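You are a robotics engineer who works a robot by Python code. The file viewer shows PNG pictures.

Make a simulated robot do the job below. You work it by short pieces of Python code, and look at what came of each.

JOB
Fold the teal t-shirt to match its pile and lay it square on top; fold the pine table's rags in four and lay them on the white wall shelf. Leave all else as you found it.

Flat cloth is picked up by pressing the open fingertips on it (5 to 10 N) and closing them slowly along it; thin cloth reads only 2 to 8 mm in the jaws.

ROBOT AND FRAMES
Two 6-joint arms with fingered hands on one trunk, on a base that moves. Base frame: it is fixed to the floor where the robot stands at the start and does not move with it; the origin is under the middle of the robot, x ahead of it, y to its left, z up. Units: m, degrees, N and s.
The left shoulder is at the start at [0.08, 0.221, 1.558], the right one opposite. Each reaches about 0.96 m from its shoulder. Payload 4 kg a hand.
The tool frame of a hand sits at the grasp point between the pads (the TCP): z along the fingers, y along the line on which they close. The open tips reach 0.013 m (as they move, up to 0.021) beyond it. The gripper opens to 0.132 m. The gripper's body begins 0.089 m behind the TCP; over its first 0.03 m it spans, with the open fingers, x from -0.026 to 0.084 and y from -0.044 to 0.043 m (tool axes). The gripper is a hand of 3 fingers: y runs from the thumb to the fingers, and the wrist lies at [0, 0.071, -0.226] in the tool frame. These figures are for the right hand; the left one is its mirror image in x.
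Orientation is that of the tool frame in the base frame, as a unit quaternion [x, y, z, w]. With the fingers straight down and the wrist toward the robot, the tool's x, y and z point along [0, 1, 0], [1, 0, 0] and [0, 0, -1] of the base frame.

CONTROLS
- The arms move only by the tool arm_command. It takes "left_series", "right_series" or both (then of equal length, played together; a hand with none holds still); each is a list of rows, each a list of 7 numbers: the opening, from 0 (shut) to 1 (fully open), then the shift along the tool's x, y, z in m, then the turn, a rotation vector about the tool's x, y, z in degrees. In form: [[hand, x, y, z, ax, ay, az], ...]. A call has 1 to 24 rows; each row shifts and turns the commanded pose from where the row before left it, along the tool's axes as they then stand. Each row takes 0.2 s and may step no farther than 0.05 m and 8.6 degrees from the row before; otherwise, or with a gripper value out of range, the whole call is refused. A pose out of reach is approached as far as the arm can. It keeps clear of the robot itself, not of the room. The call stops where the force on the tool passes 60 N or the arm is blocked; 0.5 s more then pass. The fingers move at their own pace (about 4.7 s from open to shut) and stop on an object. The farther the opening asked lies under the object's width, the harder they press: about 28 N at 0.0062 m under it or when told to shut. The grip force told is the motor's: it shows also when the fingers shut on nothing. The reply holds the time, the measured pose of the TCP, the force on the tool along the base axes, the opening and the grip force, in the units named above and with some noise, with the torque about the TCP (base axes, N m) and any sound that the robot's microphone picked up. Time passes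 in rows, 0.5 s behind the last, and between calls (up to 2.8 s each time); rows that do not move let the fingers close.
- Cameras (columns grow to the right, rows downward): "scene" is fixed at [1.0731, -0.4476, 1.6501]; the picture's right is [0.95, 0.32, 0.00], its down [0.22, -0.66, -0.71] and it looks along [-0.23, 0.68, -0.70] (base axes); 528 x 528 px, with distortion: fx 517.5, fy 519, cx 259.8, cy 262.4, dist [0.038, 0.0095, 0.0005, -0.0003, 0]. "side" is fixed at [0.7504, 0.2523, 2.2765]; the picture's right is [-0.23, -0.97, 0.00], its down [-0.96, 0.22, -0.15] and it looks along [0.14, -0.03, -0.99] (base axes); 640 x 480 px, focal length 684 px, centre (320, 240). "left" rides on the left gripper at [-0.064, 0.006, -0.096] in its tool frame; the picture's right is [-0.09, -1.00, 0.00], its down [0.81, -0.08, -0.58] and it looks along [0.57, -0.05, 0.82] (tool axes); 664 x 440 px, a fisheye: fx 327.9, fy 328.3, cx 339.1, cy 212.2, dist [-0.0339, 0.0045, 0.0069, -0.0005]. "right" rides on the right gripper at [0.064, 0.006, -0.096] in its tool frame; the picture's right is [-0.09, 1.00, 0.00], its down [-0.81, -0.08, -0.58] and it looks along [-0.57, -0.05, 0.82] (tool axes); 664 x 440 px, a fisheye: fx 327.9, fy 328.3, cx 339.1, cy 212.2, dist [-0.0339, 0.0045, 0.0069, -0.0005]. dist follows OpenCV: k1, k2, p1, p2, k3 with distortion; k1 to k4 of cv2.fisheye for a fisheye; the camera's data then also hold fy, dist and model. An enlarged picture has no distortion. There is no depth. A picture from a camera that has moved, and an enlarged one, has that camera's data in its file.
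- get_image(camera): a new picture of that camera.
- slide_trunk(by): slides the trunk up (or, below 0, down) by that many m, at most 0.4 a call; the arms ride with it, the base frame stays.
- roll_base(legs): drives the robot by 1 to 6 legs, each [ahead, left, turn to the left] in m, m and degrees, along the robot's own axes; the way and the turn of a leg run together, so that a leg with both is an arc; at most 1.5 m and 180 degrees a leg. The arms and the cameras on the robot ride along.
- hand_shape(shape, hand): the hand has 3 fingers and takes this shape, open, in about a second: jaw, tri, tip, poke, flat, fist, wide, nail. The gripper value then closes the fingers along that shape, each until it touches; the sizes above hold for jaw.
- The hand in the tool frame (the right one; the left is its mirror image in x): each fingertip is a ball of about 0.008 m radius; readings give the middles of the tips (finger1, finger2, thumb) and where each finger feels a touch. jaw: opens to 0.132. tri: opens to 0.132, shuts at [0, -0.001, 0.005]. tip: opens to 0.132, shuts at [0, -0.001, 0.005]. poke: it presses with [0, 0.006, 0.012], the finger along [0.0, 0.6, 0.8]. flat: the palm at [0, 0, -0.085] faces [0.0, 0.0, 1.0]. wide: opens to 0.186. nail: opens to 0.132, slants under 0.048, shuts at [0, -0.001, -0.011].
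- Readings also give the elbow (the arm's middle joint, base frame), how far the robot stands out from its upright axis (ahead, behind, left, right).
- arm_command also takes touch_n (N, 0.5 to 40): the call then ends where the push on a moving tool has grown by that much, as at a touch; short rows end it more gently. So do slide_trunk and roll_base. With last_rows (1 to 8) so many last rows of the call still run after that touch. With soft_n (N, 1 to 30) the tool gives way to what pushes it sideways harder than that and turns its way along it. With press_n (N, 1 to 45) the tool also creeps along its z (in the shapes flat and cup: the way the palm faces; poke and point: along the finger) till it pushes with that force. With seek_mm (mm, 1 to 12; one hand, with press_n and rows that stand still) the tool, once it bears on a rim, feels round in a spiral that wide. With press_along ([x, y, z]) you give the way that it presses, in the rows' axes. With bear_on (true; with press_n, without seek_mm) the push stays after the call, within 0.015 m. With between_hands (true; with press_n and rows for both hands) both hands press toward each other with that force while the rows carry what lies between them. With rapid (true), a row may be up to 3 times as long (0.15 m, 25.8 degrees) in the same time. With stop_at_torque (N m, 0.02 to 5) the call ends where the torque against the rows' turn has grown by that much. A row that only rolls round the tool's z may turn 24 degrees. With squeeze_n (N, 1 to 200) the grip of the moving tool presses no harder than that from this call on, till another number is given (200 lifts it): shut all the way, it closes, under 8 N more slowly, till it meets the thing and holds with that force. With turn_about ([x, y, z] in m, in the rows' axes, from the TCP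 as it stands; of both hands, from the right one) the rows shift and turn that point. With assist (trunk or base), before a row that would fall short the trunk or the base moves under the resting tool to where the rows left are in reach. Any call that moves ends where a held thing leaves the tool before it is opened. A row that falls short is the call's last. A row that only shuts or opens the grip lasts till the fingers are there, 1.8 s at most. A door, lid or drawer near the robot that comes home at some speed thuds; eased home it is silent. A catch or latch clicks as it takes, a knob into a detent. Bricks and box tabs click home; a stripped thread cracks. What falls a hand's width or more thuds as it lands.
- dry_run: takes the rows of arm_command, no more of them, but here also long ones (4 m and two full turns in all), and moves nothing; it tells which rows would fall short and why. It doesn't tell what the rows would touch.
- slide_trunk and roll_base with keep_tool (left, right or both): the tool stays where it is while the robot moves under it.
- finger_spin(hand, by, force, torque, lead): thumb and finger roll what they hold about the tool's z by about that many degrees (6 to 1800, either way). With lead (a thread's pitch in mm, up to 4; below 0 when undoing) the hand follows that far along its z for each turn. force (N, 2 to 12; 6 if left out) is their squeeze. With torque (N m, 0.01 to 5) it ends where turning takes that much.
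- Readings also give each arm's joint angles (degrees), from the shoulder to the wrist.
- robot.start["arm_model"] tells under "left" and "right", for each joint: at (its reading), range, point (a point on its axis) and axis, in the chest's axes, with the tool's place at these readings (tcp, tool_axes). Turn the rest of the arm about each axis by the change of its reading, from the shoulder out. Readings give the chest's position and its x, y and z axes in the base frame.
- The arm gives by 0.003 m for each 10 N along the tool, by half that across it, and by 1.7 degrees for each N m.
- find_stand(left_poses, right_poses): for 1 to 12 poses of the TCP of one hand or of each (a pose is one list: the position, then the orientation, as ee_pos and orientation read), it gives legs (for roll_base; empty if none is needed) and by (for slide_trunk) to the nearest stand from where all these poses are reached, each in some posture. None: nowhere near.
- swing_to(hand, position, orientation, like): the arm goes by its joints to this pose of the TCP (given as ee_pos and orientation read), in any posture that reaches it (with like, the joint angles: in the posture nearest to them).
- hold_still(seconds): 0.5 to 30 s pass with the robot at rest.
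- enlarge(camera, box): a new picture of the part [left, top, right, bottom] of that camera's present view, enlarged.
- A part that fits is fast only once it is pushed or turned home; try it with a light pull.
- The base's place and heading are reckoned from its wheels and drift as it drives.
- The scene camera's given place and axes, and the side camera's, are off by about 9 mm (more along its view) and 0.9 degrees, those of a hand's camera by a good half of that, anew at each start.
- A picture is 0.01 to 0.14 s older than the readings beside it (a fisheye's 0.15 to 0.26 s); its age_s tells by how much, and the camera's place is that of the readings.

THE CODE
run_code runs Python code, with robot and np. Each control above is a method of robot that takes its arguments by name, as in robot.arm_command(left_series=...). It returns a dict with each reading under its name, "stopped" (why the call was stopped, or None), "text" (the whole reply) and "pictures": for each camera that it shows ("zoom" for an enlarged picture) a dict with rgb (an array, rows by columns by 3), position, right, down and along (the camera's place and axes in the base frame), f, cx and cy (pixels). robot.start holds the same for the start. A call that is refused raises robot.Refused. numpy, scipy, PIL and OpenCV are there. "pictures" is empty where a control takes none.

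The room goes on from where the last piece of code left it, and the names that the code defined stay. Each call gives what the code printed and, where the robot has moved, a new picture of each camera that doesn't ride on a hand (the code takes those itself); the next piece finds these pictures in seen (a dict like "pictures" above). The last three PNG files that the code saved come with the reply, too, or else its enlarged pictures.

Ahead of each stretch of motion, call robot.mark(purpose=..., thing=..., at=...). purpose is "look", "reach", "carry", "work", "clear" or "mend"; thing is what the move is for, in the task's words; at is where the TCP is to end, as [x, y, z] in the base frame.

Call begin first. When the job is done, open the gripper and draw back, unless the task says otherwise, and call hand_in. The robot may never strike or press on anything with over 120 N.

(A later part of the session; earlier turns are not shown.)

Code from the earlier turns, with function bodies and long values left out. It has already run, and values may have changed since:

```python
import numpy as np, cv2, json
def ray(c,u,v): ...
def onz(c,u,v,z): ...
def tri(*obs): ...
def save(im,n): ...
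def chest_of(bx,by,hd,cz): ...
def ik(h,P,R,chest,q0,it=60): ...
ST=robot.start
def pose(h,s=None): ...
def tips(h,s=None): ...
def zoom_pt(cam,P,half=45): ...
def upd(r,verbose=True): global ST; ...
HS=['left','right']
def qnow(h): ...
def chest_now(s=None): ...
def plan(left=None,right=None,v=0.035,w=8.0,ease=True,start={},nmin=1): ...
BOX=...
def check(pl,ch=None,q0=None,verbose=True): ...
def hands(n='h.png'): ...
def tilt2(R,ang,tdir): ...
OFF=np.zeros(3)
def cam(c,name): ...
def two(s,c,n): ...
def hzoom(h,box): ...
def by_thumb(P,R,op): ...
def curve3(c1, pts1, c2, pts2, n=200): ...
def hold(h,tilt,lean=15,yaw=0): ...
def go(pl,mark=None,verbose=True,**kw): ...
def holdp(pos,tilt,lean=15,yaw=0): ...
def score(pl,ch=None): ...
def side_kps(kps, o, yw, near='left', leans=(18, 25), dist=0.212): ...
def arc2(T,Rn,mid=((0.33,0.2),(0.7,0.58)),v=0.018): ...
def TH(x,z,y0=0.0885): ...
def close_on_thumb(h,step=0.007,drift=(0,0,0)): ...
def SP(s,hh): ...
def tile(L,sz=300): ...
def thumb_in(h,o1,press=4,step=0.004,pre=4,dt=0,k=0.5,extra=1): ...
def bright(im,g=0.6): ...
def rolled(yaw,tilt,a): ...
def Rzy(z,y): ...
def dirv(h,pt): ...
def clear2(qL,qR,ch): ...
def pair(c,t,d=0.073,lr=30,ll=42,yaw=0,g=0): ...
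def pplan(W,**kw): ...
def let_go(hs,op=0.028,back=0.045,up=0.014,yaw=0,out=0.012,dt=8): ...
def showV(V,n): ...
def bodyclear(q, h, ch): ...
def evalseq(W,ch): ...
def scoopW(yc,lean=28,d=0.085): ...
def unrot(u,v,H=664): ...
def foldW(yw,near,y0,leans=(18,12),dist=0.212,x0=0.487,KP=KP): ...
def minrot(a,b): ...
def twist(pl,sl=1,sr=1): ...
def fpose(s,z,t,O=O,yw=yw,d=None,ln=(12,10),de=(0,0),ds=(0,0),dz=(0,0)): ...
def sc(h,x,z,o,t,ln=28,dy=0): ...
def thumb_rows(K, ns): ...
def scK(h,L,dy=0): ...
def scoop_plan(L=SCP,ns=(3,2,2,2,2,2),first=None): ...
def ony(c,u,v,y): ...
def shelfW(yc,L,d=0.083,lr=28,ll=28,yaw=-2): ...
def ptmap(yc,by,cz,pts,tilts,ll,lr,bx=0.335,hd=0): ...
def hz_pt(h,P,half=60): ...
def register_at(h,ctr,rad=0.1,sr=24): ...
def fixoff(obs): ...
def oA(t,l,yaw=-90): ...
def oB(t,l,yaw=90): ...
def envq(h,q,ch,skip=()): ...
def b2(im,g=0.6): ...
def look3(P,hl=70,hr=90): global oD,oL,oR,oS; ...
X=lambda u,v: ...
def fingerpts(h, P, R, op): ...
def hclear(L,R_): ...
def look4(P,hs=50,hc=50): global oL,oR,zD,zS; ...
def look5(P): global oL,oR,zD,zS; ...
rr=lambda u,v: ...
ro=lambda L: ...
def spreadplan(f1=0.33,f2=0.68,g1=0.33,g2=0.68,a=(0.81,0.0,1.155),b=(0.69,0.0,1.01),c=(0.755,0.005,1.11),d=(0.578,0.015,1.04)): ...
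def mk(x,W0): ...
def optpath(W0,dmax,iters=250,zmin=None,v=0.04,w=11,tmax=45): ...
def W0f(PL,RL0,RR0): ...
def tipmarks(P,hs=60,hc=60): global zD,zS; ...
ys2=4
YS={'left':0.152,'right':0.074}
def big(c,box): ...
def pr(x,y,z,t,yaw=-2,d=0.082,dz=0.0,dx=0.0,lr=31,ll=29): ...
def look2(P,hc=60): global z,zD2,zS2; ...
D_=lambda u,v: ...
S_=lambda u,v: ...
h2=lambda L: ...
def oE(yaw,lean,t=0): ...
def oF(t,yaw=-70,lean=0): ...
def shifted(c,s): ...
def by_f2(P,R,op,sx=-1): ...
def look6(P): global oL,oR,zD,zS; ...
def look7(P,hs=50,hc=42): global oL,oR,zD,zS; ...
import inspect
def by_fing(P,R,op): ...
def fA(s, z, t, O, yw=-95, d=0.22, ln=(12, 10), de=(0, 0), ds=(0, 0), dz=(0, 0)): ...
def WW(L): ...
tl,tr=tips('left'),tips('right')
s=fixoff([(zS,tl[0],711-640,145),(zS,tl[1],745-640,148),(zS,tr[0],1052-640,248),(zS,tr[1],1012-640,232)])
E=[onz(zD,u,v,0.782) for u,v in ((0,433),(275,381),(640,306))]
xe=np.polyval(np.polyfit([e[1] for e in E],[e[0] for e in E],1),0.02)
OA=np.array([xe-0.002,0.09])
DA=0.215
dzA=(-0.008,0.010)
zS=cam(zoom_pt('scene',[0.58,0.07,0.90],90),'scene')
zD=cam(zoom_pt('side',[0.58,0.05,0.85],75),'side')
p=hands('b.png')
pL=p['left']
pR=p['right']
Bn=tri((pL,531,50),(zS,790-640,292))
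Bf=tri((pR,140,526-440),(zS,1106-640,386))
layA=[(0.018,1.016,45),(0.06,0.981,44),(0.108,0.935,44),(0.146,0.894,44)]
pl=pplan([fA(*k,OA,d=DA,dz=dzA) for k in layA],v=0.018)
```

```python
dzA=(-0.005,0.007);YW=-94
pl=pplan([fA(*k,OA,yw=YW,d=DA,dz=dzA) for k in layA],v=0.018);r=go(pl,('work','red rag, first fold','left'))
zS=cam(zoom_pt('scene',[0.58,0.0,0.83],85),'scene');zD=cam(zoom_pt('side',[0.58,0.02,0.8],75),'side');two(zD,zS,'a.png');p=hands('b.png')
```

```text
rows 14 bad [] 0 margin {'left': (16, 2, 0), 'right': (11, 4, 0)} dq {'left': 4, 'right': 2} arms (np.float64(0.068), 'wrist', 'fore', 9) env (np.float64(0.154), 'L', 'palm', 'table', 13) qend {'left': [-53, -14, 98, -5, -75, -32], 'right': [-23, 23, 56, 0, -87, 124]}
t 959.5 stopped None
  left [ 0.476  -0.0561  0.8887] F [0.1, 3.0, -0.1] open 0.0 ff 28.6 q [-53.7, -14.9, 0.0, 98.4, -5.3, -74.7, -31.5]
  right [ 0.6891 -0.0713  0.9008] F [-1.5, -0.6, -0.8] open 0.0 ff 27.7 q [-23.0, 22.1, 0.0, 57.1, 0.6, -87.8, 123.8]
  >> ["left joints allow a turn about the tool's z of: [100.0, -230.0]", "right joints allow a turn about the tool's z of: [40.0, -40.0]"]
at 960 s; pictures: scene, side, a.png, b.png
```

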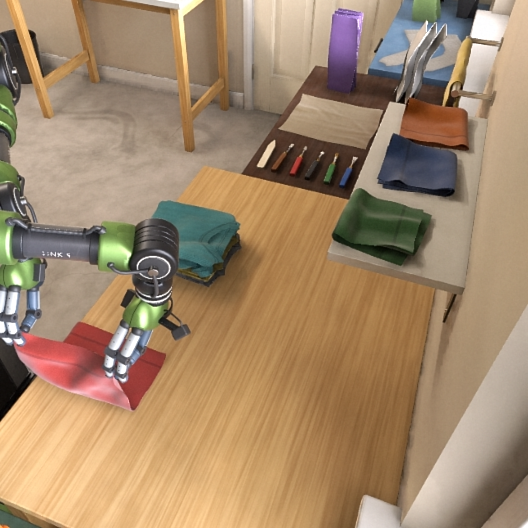

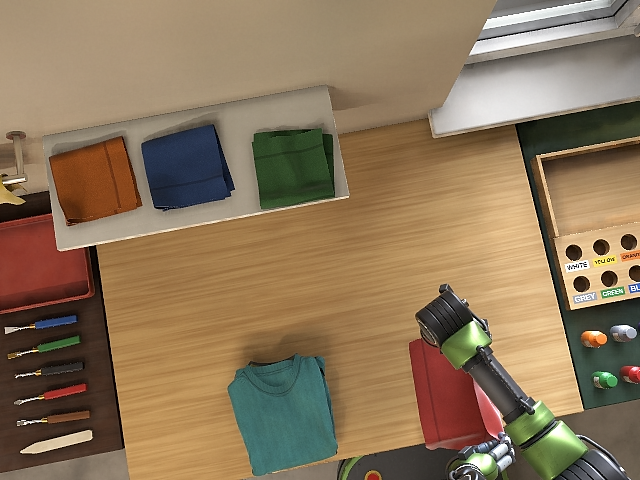

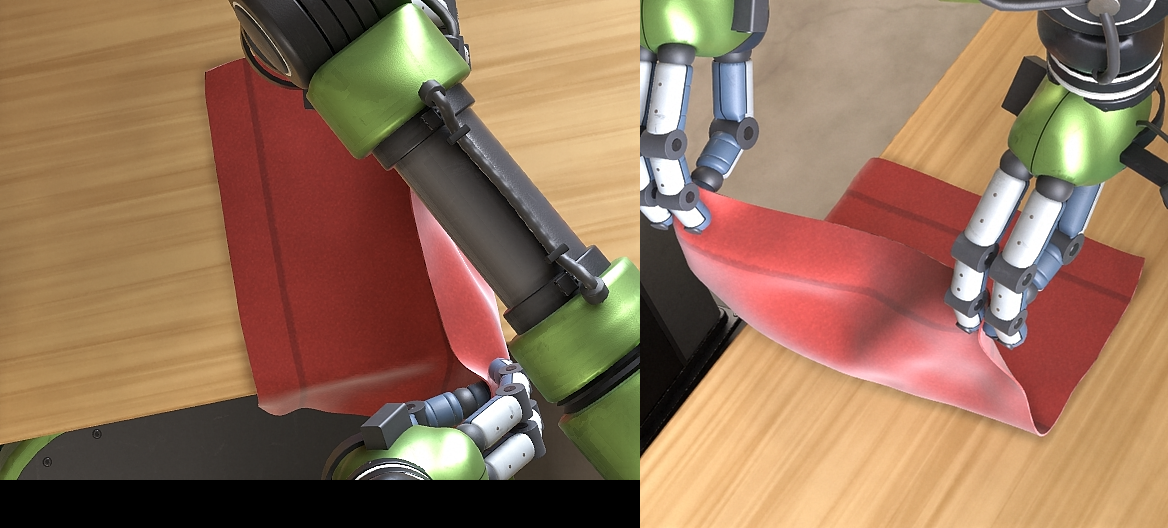

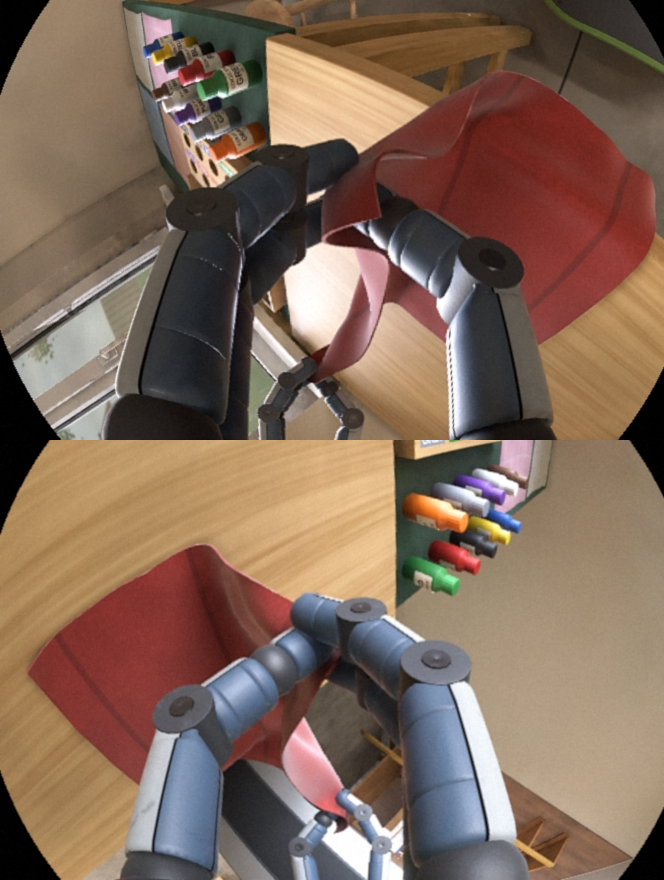

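```python
pL=p['left'];pR=p['right']
Cf=tri((zD,205,72),(pR,27,231),(zS,1145-640,258));print(Cf)
print([onz(zD,u,v,0.784).round(4) for u,v in ((205,72),(228,240),(259,398))],[onz(zS,u-640,v,0.784).round(4) for u,v in ((1145,258),(1020,213),(882,158),(1090,355),(1050,425))])
print('near corner',tri((zD,272,413),(pL,653,184)))
print('edge',[onz(zD,u,v,0.782).round(4) for u,v in ((0,444),(255,394))])
oL=hzoom('left',[250,300,390,440]);save(b2(oL['rgb'],0.8),'h.png')
```

```text
(array([0.7005, 0.058 , 0.7859]), [0.0007, 0.0016, 0.0018])
[array([0.6998, 0.0576, 0.784 ]), array([0.5892, 0.0689, 0.784 ]), array([0.486 , 0.0733, 0.784 ])] [array([0.7  , 0.061, 0.784]), array([0.6066, 0.0659, 0.784 ]), array([0.4958, 0.0755, 0.784 ]), array([ 0.6997, -0.0147,  0.784 ]), array([ 0.6994, -0.065 ,  0.784 ])]
near corner (array([0.4682, 0.063 , 0.7483]), [0.0002, 0.0002])
edge [array([0.4947, 0.246 , 0.782 ]), array([0.4887, 0.075 , 0.782 ])]
at 960 s; pictures: h.png
```

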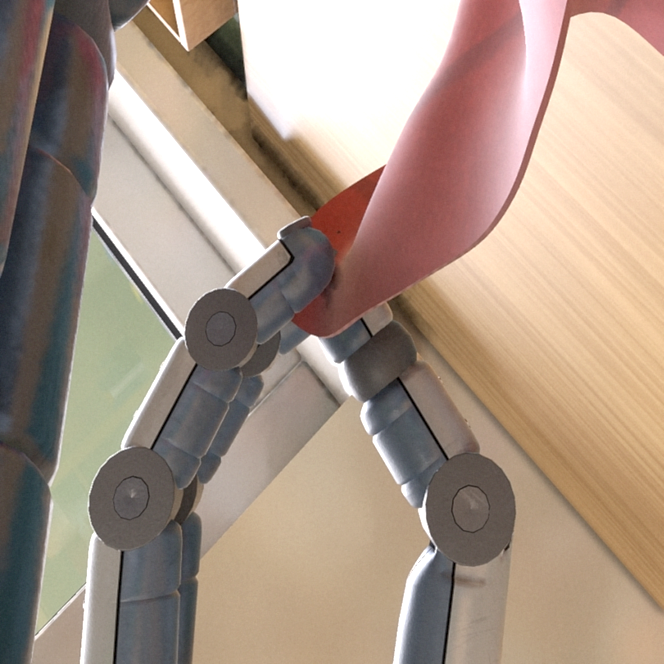

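```python
TA={'left':[0.477,0.044,0.805],'right':[0.696,0.037,0.809]};RA={'left':holdp('right',41,12,YW),'right':holdp('left',41,10,YW)}
pl=arc2(TA,RA);bx,by,hd=ST['robot x, y, heading']
for cz in (1.47,1.455,1.44):
    ch=chest_of(bx,by,hd,cz);ok,q=check(pl,ch=ch);print(cz,bodyclear(q['left'],'left',ch))
    a=(np.array(TA['right'])+[0,0.055,0.018],tilt2(RA['right'],8,YW));print('  letgo',ik('right',*a,ch,q['right']))
```

```text
rows 10 bad [] 0 margin {'left': (28, 4, 0), 'right': (14, 4, 0)} dq {'left': 14, 'right': 15} arms (np.float64(0.044), 'wrist', 'fore', 0) env (np.float64(0.072), 'R', 'palm', 'table', 9) qend {'left': [-39, -24, 104, -5, -73, -47], 'right': [-32, 37, 29, 4, -73, 131]}
1.47 0.055166694794095264
  letgo (array([-38.3962,  39.514 ,  29.4067,  -0.6991, -79.1553, 139.8864]), np.float64(0.02739501872955985))
rows 10 bad [] 0 margin {'left': (26, 4, 0), 'right': (11, 4, 0)} dq {'left': 16, 'right': 18} arms (np.float64(0.041), 'wrist', 'fore', 0) env (np.float64(0.072), 'R', 'palm', 'table', 9) qend {'left': [-39, -24, 107, -5, -75, -47], 'right': [-32, 34, 37, 4, -78, 132]}
1.455 0.04764923628109993
  letgo (array([-38.4061,  53.5696,   2.    ,  -0.8653, -66.7067, 140.3463]), np.float64(0.022265928664782872))
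rows 10 bad [] 0 margin {'left': (23, 4, 0), 'right': (9, 4, 0)} dq {'left': 18, 'right': 21} arms (np.float64(0.04), 'wrist', 'fore', 0) env (np.float64(0.072), 'R', 'palm', 'table', 9) qend {'left': [-39, -25, 110, -5, -78, -47], 'right': [-32, 32, 43, 4, -82, 132]}
1.44 0.039100818020913974
  letgo (array([-38.4058,  53.8871,   3.3501,  -0.8882, -68.5615, 140.3749]), np.float64(0.014923246642490373))
at 960 s; pictures: none, as the robot has not moved
```

```python
for cz in (1.435,1.42,1.40):
    ch=chest_of(bx,by,hd,cz);ok,q=check(pl,ch=ch);print(cz,bodyclear(q['left'],'left',ch),bodyclear(ik('left',*pose('left'),ch,qnow('left'))[0],'left',ch))
    for off,dt in (([0,0.04,0.018],0),([0,0.05,0.018],4),([-0.01,0.05,0.02],0)):
        a=(np.array(TA['right'])+off,tilt2(RA['right'],dt,YW));qq,e=ik('right',*a,ch,q['right']);print('  letgo',qq.round(),round(e,4))
```

```text
rows 10 bad [] 0 margin {'left': (22, 4, 0), 'right': (8, 4, 0)} dq {'left': 19, 'right': 21} arms (np.float64(0.04), 'wrist', 'fore', 0) env (np.float64(0.073), 'R', 'palm', 'table', 9) qend {'left': [-39, -25, 111, -5, -78, -47], 'right': [-32, 32, 45, 4, -84, 132]}
1.435 0.03614809551115887 -0.01171139215451817
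  letgo [-35.  36.  40.   5. -83. 135.] 0.0001
  letgo [-37.  43.  26.   2. -78. 138.] 0.0001
  letgo [-37.  35.  42.   5. -84. 137.] 0.0001
rows 10 bad [] 0 margin {'left': (20, 4, 0), 'right': (6, 4, 0)} dq {'left': 22, 'right': 24} arms (np.float64(0.04), 'wrist', 'fore', 0) env (np.float64(0.073), 'R', 'palm', 'table', 9) qend {'left': [-39, -25, 114, -5, -81, -47], 'right': [-32, 31, 50, 4, -87, 132]}
1.42 0.027504487598412147 -0.018718739067819002
  letgo [-35.  35.  45.   5. -87. 136.] 0.0001
  letgo [-37.  40.  34.   2. -84. 138.] 0.0
  letgo [-37.  34.  47.   5. -87. 137.] 0.0001
rows 10 bad [] 0 margin {'left': (16, 4, 0), 'right': (2, 4, 0)} dq {'left': 24, 'right': 26} arms (np.float64(0.041), 'palm', 'fore', 0) env (np.float64(0.073), 'R', 'palm', 'table', 9) qend {'left': [-39, -26, 117, -5, -84, -48], 'right': [-32, 29, 55, 4, -91, 133]}
1.4 0.01661129459542611 -0.027520341181084727
  letgo [-35.  34.  51.   5. -91. 136.] 0.0
  letgo [-37.  38.  42.   2. -89. 138.] 0.0
  letgo [-37.  33.  52.   5. -92. 138.] 0.0001
at 960 s; pictures: none, as the robot has not moved
```

```python
robot.mark(purpose='work',thing='red rag, first fold',at=TA['left'])
r=upd(robot.slide_trunk(by=round(1.45-chest_now()[0][2],3),keep_tool='both'));print([l for l in r['text'].split('\n') if 'short' in l],chest_now()[0])
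if not r['stopped']:
    r=go(arc2(TA,RA))
    zS=cam(zoom_pt('scene',[0.58,0.0,0.80],80),'scene');zD=cam(zoom_pt('side',[0.58,0.02,0.8],75),'side');two(zD,zS,'a.png');p=hands('b.png')
```

```text
t 962.0 stopped None
  left [ 0.476  -0.0561  0.8894] F [0.0, 1.7, -0.8] open 0.0 ff 28.0 q [-53.7, -16.1, 0.0, 115.2, -5.1, -90.3, -32.9]
  right [ 0.6892 -0.0714  0.9015] F [-1.6, -0.9, -1.2] open 0.0 ff 27.7 q [-22.9, 19.4, 0.0, 77.1, 0.6, -105.0, 123.9]
[] [0.1921 0.0494 1.4516]
rows 10 bad [] 0 margin {'left': (25, 4, 0), 'right': (11, 4, 0)} dq {'left': 2, 'right': 6} arms (np.float64(0.04), 'wrist', 'fore', 0) env (np.float64(0.072), 'R', 'palm', 'table', 9) qend {'left': [-38, -24, 108, -5, -76, -47], 'right': [-32, 35, 37, 4, -78, 132]}
t 965.1 stopped None
  left [0.477  0.0447 0.8041] F [-0.2, 1.0, 0.0] open 0.0 ff 28.1 q [-38.8, -24.7, 0.0, 108.0, -5.2, -75.6, -46.9]
  right [0.6968 0.0377 0.8084] F [-0.9, -0.9, -1.1] open 0.0 ff 28.1 q [-32.1, 34.0, 0.0, 38.5, 3.8, -78.9, 132.1]
  >> ["left joints allow a turn about the tool's z of: [90.0, -250.0]", "right joints allow a turn about the tool's z of: [30.0, -20.0]"]
at 965 s; pictures: scene, side, a.png, b.png
```

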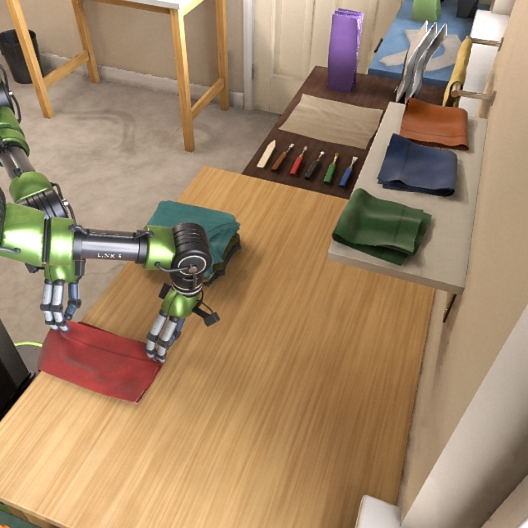

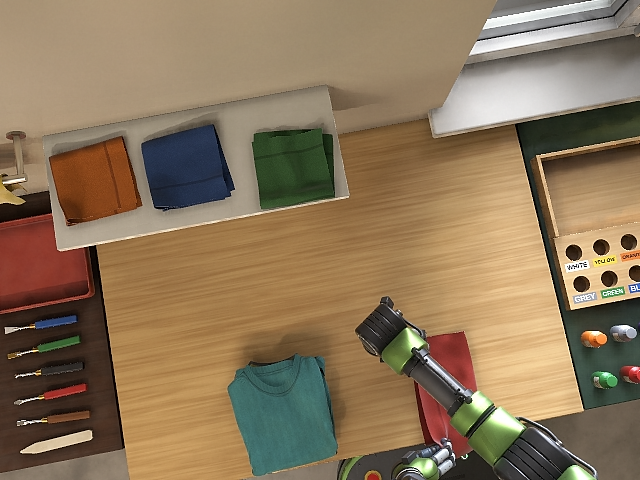

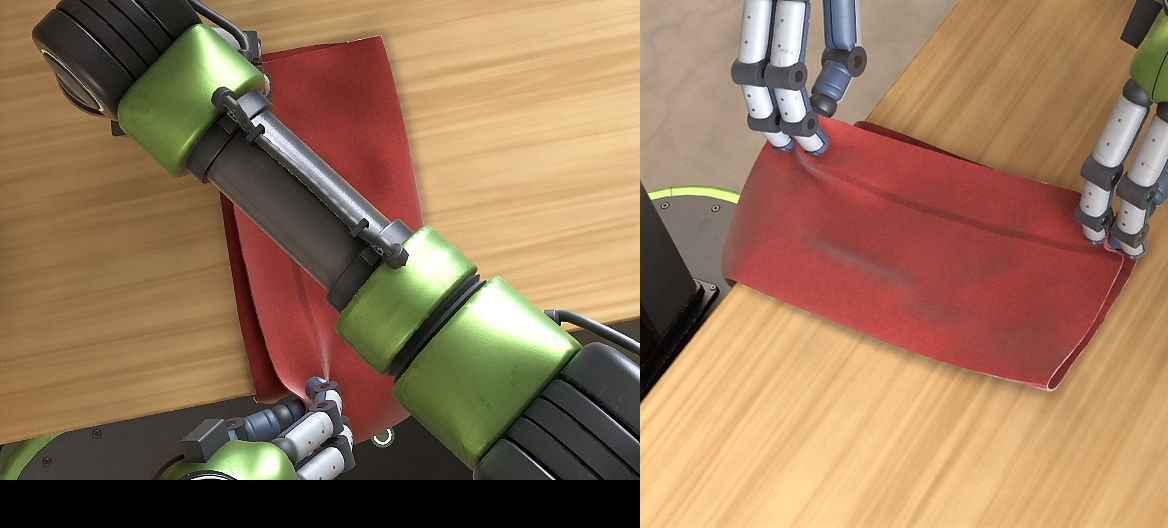

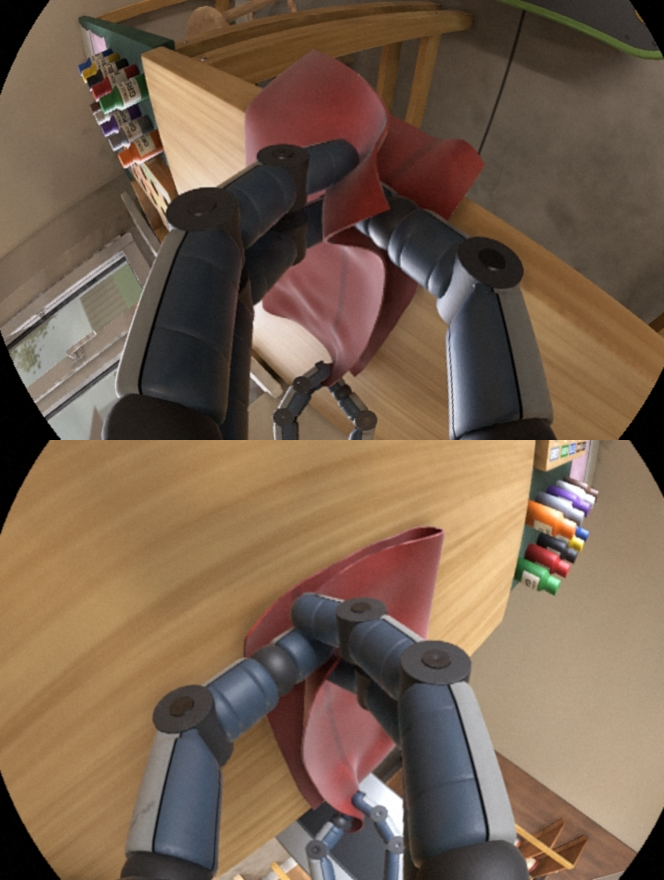

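```python
pl=let_go(['left'],op=0.024,back=0.05,up=0.02,yaw=YW,out=0,dt=8)
pl.update(let_go(['right'],op=0.024,back=0.03,up=0.022,yaw=YW,out=0,dt=0))
r=go(pl,('clear','red rag, first fold','left'))
zS=cam(zoom_pt('scene',[0.58,0.0,0.80],80),'scene');zD=cam(zoom_pt('side',[0.58,0.02,0.8],75),'side');two(zD,zS,'a.png');p=hands('b.png')
```

```text
rows 7 bad [] 0 margin {'left': (34, 2, 6), 'right': (31, 2, 5)} dq {'left': 8, 'right': 2} arms (np.float64(0.108), 'wrist', 'fore', 2) env (np.float64(0.055), 'L', 'palm', 'pile', 6) qend {'left': [-15, -30, 113, 7, -73, -73], 'right': [-35, 39, 35, 4, -80, 135]}
t 967.4 stopped None
  left [0.4812 0.1027 0.8332] F [-0.1, 1.6, -1.2] open 0.0255 ff 0.1 q [-15.3, -30.3, 0.0, 113.8, 6.5, -72.9, -71.8]
  right [0.6986 0.0753 0.8392] F [-1.1, -1.1, -1.0] open 0.0243 ff 0.0 q [-35.1, 37.2, 0.0, 38.5, 4.2, -81.8, 135.2]
  >> ["left joints allow a turn about the tool's z of: [60.0, -90.0]", "right joints allow a turn about the tool's z of: [30.0, -20.0]"]
at 968 s; pictures: scene, side, a.png, b.png
```

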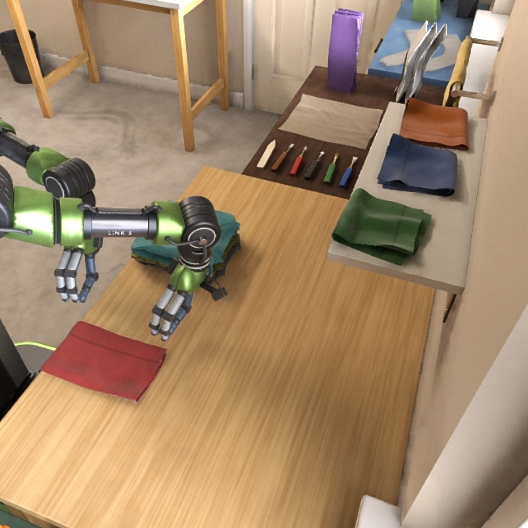

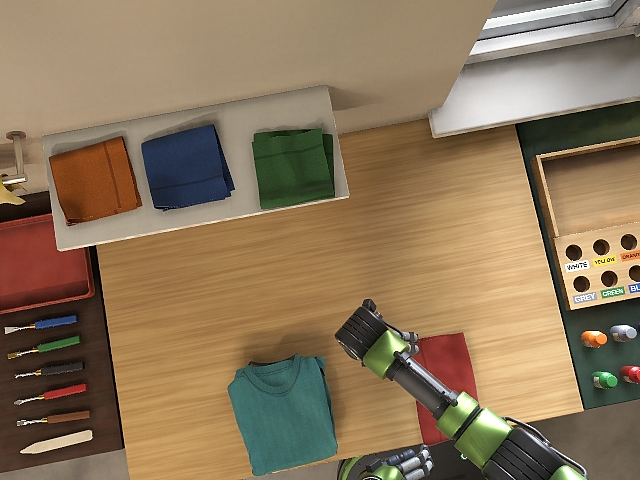

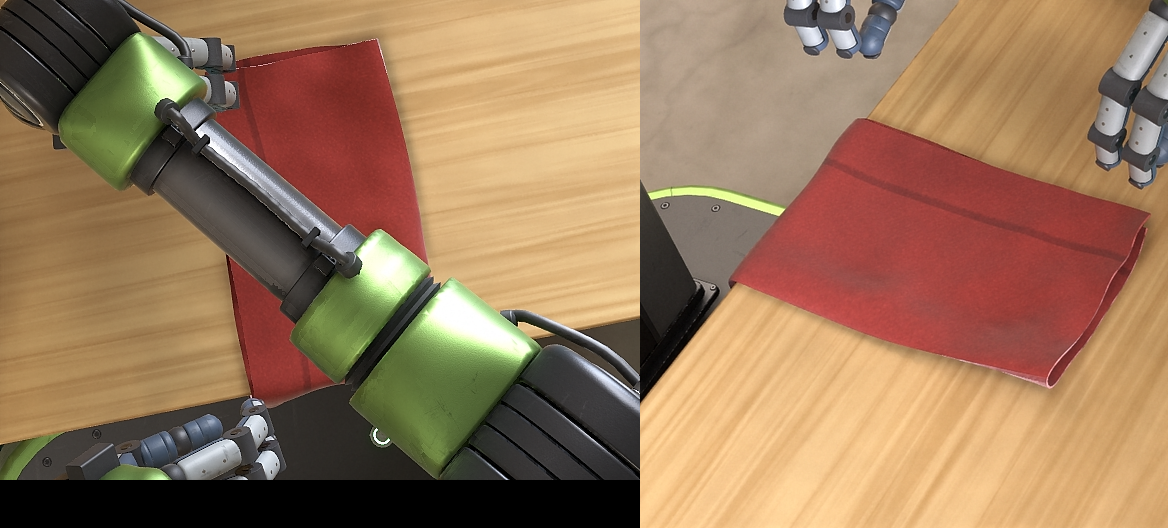

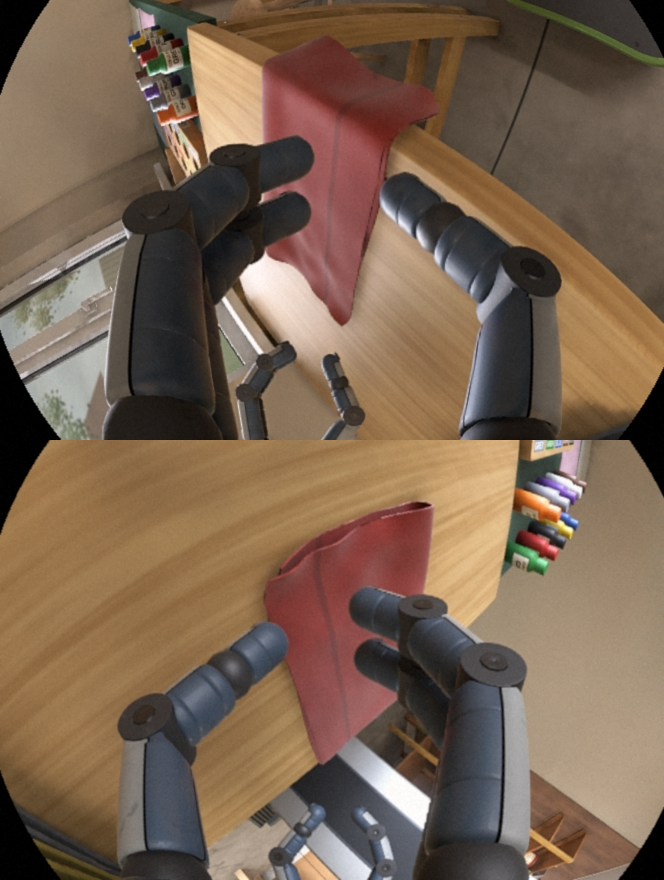

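```python
pL=p['left'];pR=p['right']
print('strip',[onz(zS,u-640,v,0.786).round(4) for u,v in ((862,118),(735,283),(1150,214),(1050,386),(900,348))])
print('near corner',tri((zD,266,406),(pL,438,113)), 'crease tip',[ (ray(pL,331,36)[0]+ray(pL,331,36)[1]*s).round(3) for s in (0.24,0.26,0.28)])
print(YS,ys2)
ys2=0;YS={'left':0.049,'right':-0.029};dx=-0.007
SC=[(0.425,0.722,0.075,62),(0.468,0.717,0.086,65),(0.499,0.718,0.089,67),(0.50,0.73,0.083,68),(0.484,0.737,0.075,67),(0.47,0.754,0.065,64),(0.465,0.776,0.055,61),(0.468,0.792,0.048,59),(0.48,0.794,0.044,57)]
SC=[(x+dx,z,o,t) for x,z,o,t in SC]
Wsc={h:[(by_thumb(P,R,o),R,o) for P,R,o in scK(h,SC)] for h in HS}
for b in ((0.19,0.0495,0.6,1.45),(0.19,0.0495,0.6,1.48),(0.153,0.01,0,1.45),(0.153,0.01,0,1.48),(0.153,-0.02,0,1.48),(0.14,0.03,0,1.45),(0.12,0.03,0,1.45)):
    print(b,evalseq(Wsc,chest_of(*b)))
```

```text
strip [array([0.492 , 0.0759, 0.786 ]), array([ 0.4894, -0.0553,  0.786 ]), array([0.6981, 0.0698, 0.786 ]), array([ 0.6965, -0.0544,  0.786 ]), array([ 0.604 , -0.0611,  0.786 ])]
near corner (array([0.4777, 0.0721, 0.747 ]), [0.0077, 0.0077]) crease tip [array([ 0.459, -0.016,  0.748]), array([ 0.464, -0.031,  0.735]), array([ 0.468, -0.046,  0.723])]
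{'left': 0.152, 'right': 0.074} 4
(0.19, 0.0495, 0.6, 1.45) (23, 0.024, 0.029, 28)
(0.19, 0.0495, 0.6, 1.48) (25, 0.024, 0.029, 24)
(0.153, 0.01, 0, 1.45) (31, 0.024, 0.073, 32)
(0.153, 0.01, 0, 1.48) (33, 0.024, 0.074, 28)
(0.153, -0.02, 0, 1.48) (31, 0.024, 0.067, 28)
(0.14, 0.03, 0, 1.45) (30, 0.024, 0.068, 33)
(0.12, 0.03, 0, 1.45) (32, 0.024, 0.067, 35)
at 968 s; pictures: none, as the robot has not moved
```

```python
BOX['red']=([0.46,-0.062,0.73],[0.70,0.077,0.797]);BOX['table']=([0.487,-0.27,0.7],[1.2,0.695,0.78])
wl,wr=Wsc['left'][0],Wsc['right'][0];print(wl[0],wr[0])
W0=dict(left=[(np.array([0.435,0.11,0.825]),hold('left',53,10,-50),0.05),(np.array([0.415,0.085,0.785]),hold('left',59,24,-12),0.075),(wl[0]+[-0.002,0.004,0.008],wl[1],0.075),wl],
        right=[(np.array([0.61,0.02,0.855]),hold('right',45,5,-58),0.05),(np.array([0.48,-0.04,0.852]),hold('right',54,20,-18),0.075),(np.array([0.418,-0.048,0.805]),hold('right',60,27,-3),0.075),wr])
pl=plan(**W0,v=0.028,w=7);ok,q=check(pl);print(score(pl))
print(min(hclear((a[0],a[1],a[2]*0.132),(b[0],b[1],b[2]*0.132))[0] for a,b in zip(pl['left'],pl['right'])))
for h in HS: print(h,[(P+R@[0,-0.009-g*0.066,0.004]).round(3).tolist() for P,R,g in pl[h]])
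```

```text
[0.4367 0.0509 0.7647] [ 0.4367 -0.0309  0.7647]
rows 22 bad [] 0 margin {'left': (24, 1, 10), 'right': (19, 1, 18)} dq {'left': 16, 'right': 22} arms (np.float64(0.024), 'cam', 'cam', 21) env (np.float64(-0.002), 'L', 'fing', 'red', 19) qend {'left': [-77, -32, 94, -19, -38, 66], 'right': [-54, -41, 97, -3, -28, 34]}
(0, np.float64(18.786842858215863), np.float64(0.02417146732777097), np.float64(22.44912368085985))
(0.0243, 'cam', 'cam')
left [[0.479, 0.123, 0.805], [0.471, 0.124, 0.804], [0.461, 0.126, 0.803], [0.452, 0.126, 0.802], [0.444, 0.126, 0.8], [0.436, 0.125, 0.799], [0.429, 0.124, 0.797], [0.418, 0.128, 0.785], [0.414, 0.126, 0.782], [0.409, 0.122, 0.777], [0.405, 0.117, 0.771], [0.402, 0.111, 0.764], [0.398, 0.105, 0.757], [0.396, 0.099, 0.751], [0.395, 0.093, 0.746], [0.395, 0.086, 0.742], [0.4, 0.075, 0.738], [0.409, 0.063, 0.734], [0.415, 0.054, 0.731], [0.417, 0.05, 0.726], [0.418, 0.049, 0.723], [0.418, 0.049, 0.722]]
right [[0.695, 0.095, 0.815], [0.685, 0.089, 0.818], [0.672, 0.081, 0.821], [0.659, 0.073, 0.824], [0.644, 0.065, 0.826], [0.629, 0.056, 0.827], [0.614, 0.047, 0.828], [0.593, 0.045, 0.819], [0.576, 0.035, 0.819], [0.558, 0.024, 0.818], [0.538, 0.013, 0.817], [0.519, 0.001, 0.817], [0.499, -0.01, 0.816], [0.482, -0.019, 0.814], [0.467, -0.027, 0.813], [0.453, -0.032, 0.811], [0.429, -0.038, 0.801], [0.409, -0.042, 0.784], [0.398, -0.045, 0.766], [0.401, -0.041, 0.742], [0.411, -0.033, 0.727], [0.418, -0.029, 0.722]]
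at 968 s; pictures: none, as the robot has not moved
```

```python
W0['right'][0]=(np.array([0.61,0.02,0.864]),)+W0['right'][0][1:];W0['right'][1]=(np.array([0.48,-0.04,0.86]),)+W0['right'][1][1:]
pl=plan(**W0,v=0.028,w=7);r=go(pl,('reach','red rag, the folded strip','left'))
if r:
    zS=cam(zoom_pt('scene',[0.50,0.0,0.78],60),'scene');zD=cam(zoom_pt('side',[0.52,0.01,0.78],55),'side');two(zD,zS,'a.png');p=hands('b.png')
```

```text
rows 22 bad [] 0 margin {'left': (24, 1, 10), 'right': (19, 1, 17)} dq {'left': 16, 'right': 23} arms (np.float64(0.024), 'cam', 'cam', 21) env (np.float64(-0.002), 'L', 'fing', 'red', 19) qend {'left': [-77, -32, 94, -19, -38, 66], 'right': [-54, -41, 97, -3, -28, 34]}
t 973.8 stopped None
  left [0.4356 0.051  0.7648] F [1.0, 2.7, -1.0] open 0.0741 ff 0.0 q [-77.5, -32.4, 0.0, 94.5, -19.1, -38.4, 67.1]
  right [ 0.4371 -0.0299  0.7645] F [0.8, 1.8, -2.7] open 0.0745 ff 0.1 q [-56.7, -41.2, 0.0, 96.9, -6.4, -28.2, 39.8]
  >> ["left joints allow a turn about the tool's z of: [120.0, -30.0]", "right joints allow a turn about the tool's z of: [0.0, -70.0]"]
at 974 s; pictures: scene, side, a.png, b.png
```

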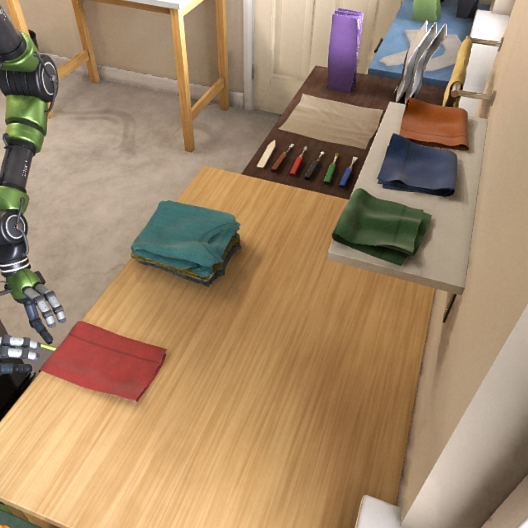

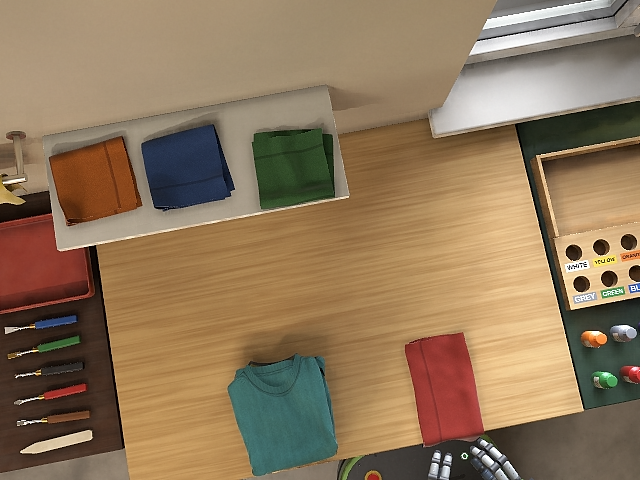

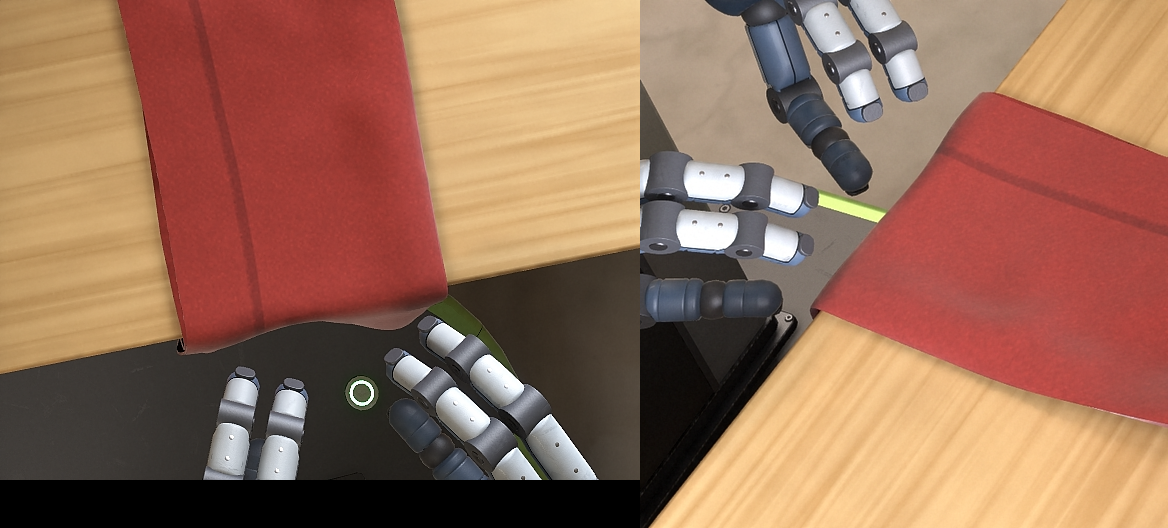

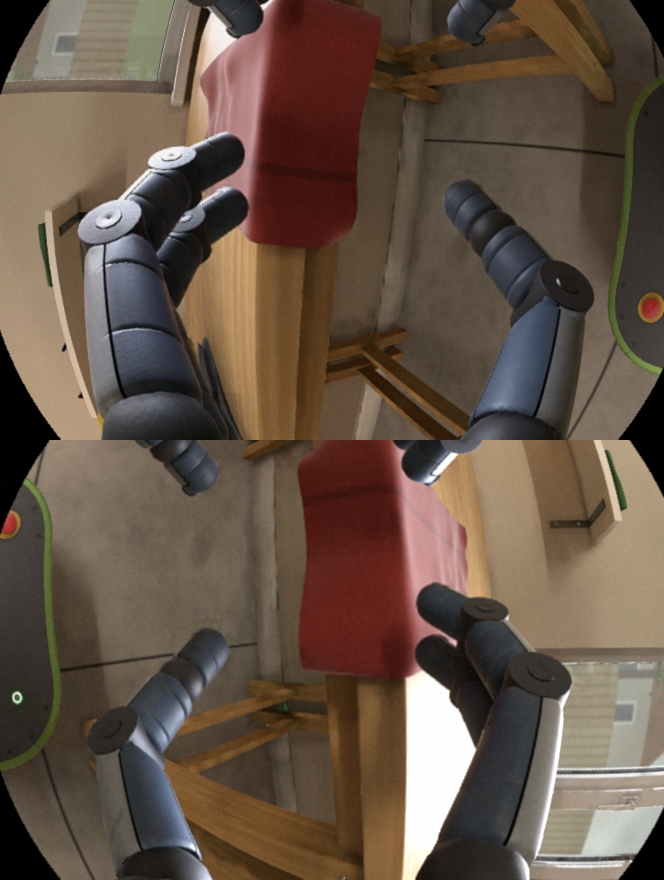

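```python
oL=hzoom('left',[200,0,460,260]);oR=hzoom('right',[220,0,480,260]);save(np.hstack([b2(oL['rgb'],0.6),b2(oR['rgb'],0.6)]),'h.png')
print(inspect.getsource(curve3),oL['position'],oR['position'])
```

```text
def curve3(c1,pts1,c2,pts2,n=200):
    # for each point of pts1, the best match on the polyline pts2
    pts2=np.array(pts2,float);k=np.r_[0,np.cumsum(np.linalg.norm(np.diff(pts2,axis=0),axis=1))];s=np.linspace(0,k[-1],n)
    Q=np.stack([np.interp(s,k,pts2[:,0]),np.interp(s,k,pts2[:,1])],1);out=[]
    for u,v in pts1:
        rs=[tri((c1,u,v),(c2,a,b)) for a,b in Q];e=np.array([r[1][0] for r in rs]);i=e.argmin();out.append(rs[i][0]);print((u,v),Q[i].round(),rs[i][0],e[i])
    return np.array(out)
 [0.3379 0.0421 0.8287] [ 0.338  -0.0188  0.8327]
at 974 s; pictures: h.png
```

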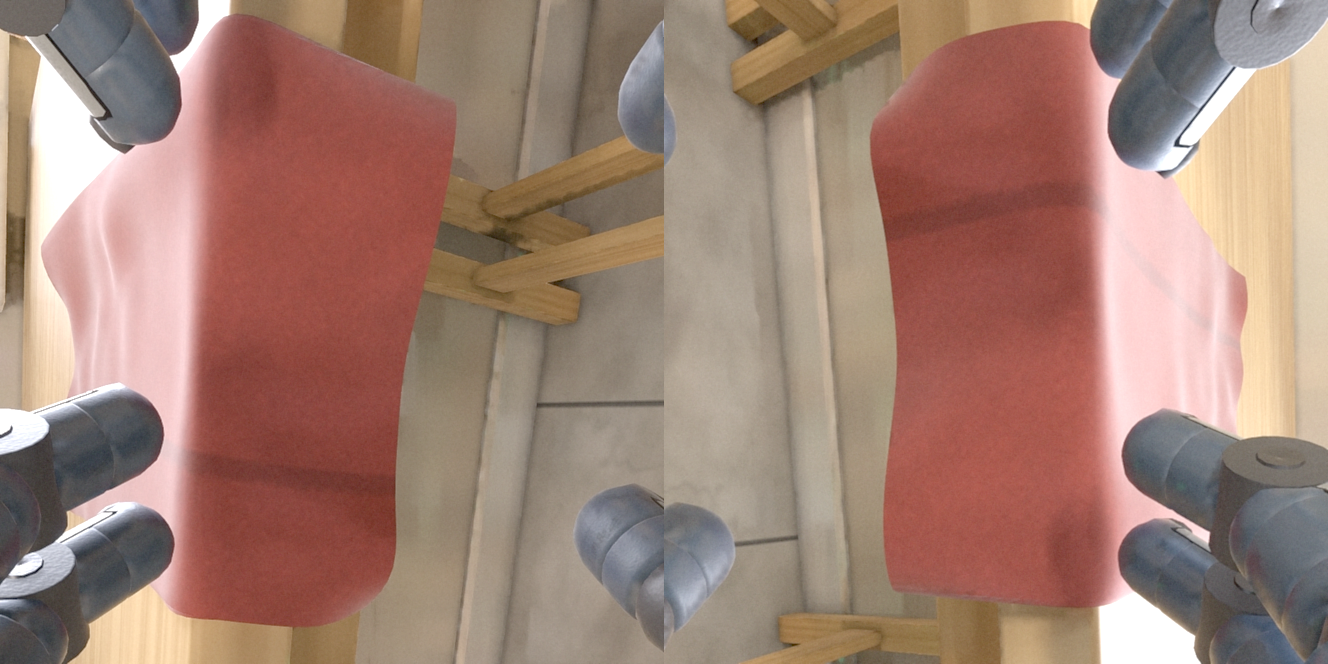

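```python
print('stripe end',tri((oL,395,490),(oR,886-664,227)),'crease corner',tri((oL,456,106),(oR,892-664,586)),'left corner',tri((oL,386,590),(oR,872-664,128)))
def onx(c,u,v,x):
    o,d=ray(c,u,v);return o+d*(x-o[0])/d[0]
print('top edge',onz(oL,192,645,0.782).round(4),onz(oR,1098-664,640,0.782).round(4))
print('slab bottom',onx(oL,292,645,0.488).round(4),onx(oR,1000-664,640,0.486).round(4))
print('apron bottom',[onx(oL,357,645,x).round(4) for x in (0.505,0.515,0.525)],[onx(oR,938-664,640,x).round(4) for x in (0.505,0.515,0.525)])
print('lower edge on x=.478',[onx(oL,u,v,0.478).round(4) for u,v in ((394,560),(397,430),(412,330),(437,240),(455,130))])
print('side view',[onz(zD,u,v,0.75).round(4) for u,v in ((186,353),(205,352),(260,334),(320,322),(390,329),(420,322))],[onz(zD,u,v,0.782).round(4) for u,v in ((178,339),(450,284))])
```

```text
stripe end (array([0.4843, 0.0443, 0.7306]), [0.0004, 0.0004]) crease corner (array([ 0.4736, -0.0479,  0.73  ]), [0.0002, 0.0002]) left corner (array([0.4924, 0.0732, 0.7243]), [0.0013, 0.0013])
top edge [0.4911 0.0855 0.782 ] [ 0.483  -0.0614  0.782 ]
slab bottom [0.488  0.0863 0.7566] [ 0.486  -0.0642  0.7542]
apron bottom [array([0.505 , 0.0928, 0.7264]), array([0.515 , 0.0958, 0.7202]), array([0.525 , 0.0988, 0.7141])] [array([ 0.505 , -0.0716,  0.7221]), array([ 0.515 , -0.0747,  0.7154]), array([ 0.525 , -0.0779,  0.7088])]
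lower edge on x=.478 [array([0.478 , 0.0624, 0.7337]), array([0.478 , 0.0291, 0.7362]), array([0.478 , 0.0042, 0.7343]), array([ 0.478 , -0.0187,  0.7291]), array([ 0.478 , -0.0453,  0.7266])]
side view [array([0.4757, 0.074 , 0.75  ]), array([0.4741, 0.0647, 0.75  ]), array([0.4765, 0.0362, 0.75  ]), array([0.4755, 0.0058, 0.75  ]), array([ 0.4647, -0.0271,  0.75  ]), array([ 0.4647, -0.0424,  0.75  ])] [array([0.4886, 0.0799, 0.782 ]), array([ 0.4847, -0.0549,  0.782 ])]
at 974 s; pictures: none, as the robot has not moved
```

```python
SC2=[(0.458,0.712,0.09,66),(0.494,0.711,0.095,68),(0.496,0.724,0.089,70),(0.488,0.737,0.08,70),(0.470,0.747,0.07,66),(0.459,0.765,0.06,63),(0.458,0.783,0.052,60),(0.463,0.793,0.048,59),(0.473,0.795,0.044,57)]
pl={}
for h,ddx in (('left',0),('right',-0.004)):
    P,R=pose(h);K=[(by_thumb(P,R,0)*0+P+R@np.array([0,-(0.075/2+0.009),0.004]),R,0.075)]+scK(h,[(x+ddx,z,o,t) for x,z,o,t in SC2])
    pl[h]=thumb_rows(K,[4,3,2,2,2,2,2,1,2])
for h in HS: print(h,min((P+R@[sx*0.012,0.008+g*0.066,0.005])[2] for P,R,g in pl[h][3:] for sx in (1,-1)))
r=go(pl,('reach','red rag, the folded strip','left'))
if r:
    print(tips('left').round(3),tips('right').round(3))
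    oL=hzoom('left',[260,60,560,360]);oR=hzoom('right',[104,60,404,360]);save(np.hstack([b2(oL['rgb'],0.65),b2(oR['rgb'],0.65)]),'h.png')
    zS=cam(zoom_pt('scene',[0.50,0.0,0.78],50),'scene');zD=cam(zoom_pt('side',[0.52,0.01,0.78],55),'side');two(zD,zS,'a.png')
```

```text
left 0.8062423725116821
right 0.8062423725116821
rows 20 bad [] 0 margin {'left': (32, 1, 15), 'right': (24, 1, 14)} dq {'left': 6, 'right': 15} arms (np.float64(0.024), 'cam', 'cam', 0) env (np.float64(-0.025), 'L', 'fing', 'red', 4) qend {'left': [-51, -33, 108, 5, -50, 27], 'right': [-21, -41, 111, 19, -52, -9]}
t 978.2 stopped None
  left [0.487  0.0511 0.8239] F [0.3, 2.5, -1.5] open 0.0437 ff 0.1 q [-51.9, -33.5, 0.0, 108.3, 4.0, -50.1, 28.5]
  right [ 0.4825 -0.0307  0.8235] F [0.9, 2.0, -2.0] open 0.0441 ff 0.0 q [-22.9, -41.2, 0.0, 111.2, 18.1, -50.9, -7.1]
  >> ["left joints allow a turn about the tool's z of: [220.0, -120.0]", "right joints allow a turn about the tool's z of: [50.0, -190.0]"]
[[0.502 0.038 0.85 ]
 [0.512 0.059 0.843]
 [0.473 0.05  0.796]] [[ 0.498 -0.018  0.85 ]
 [ 0.508 -0.039  0.843]
 [ 0.468 -0.03   0.795]]
at 978 s; pictures: scene, side, h.png, a.png
```

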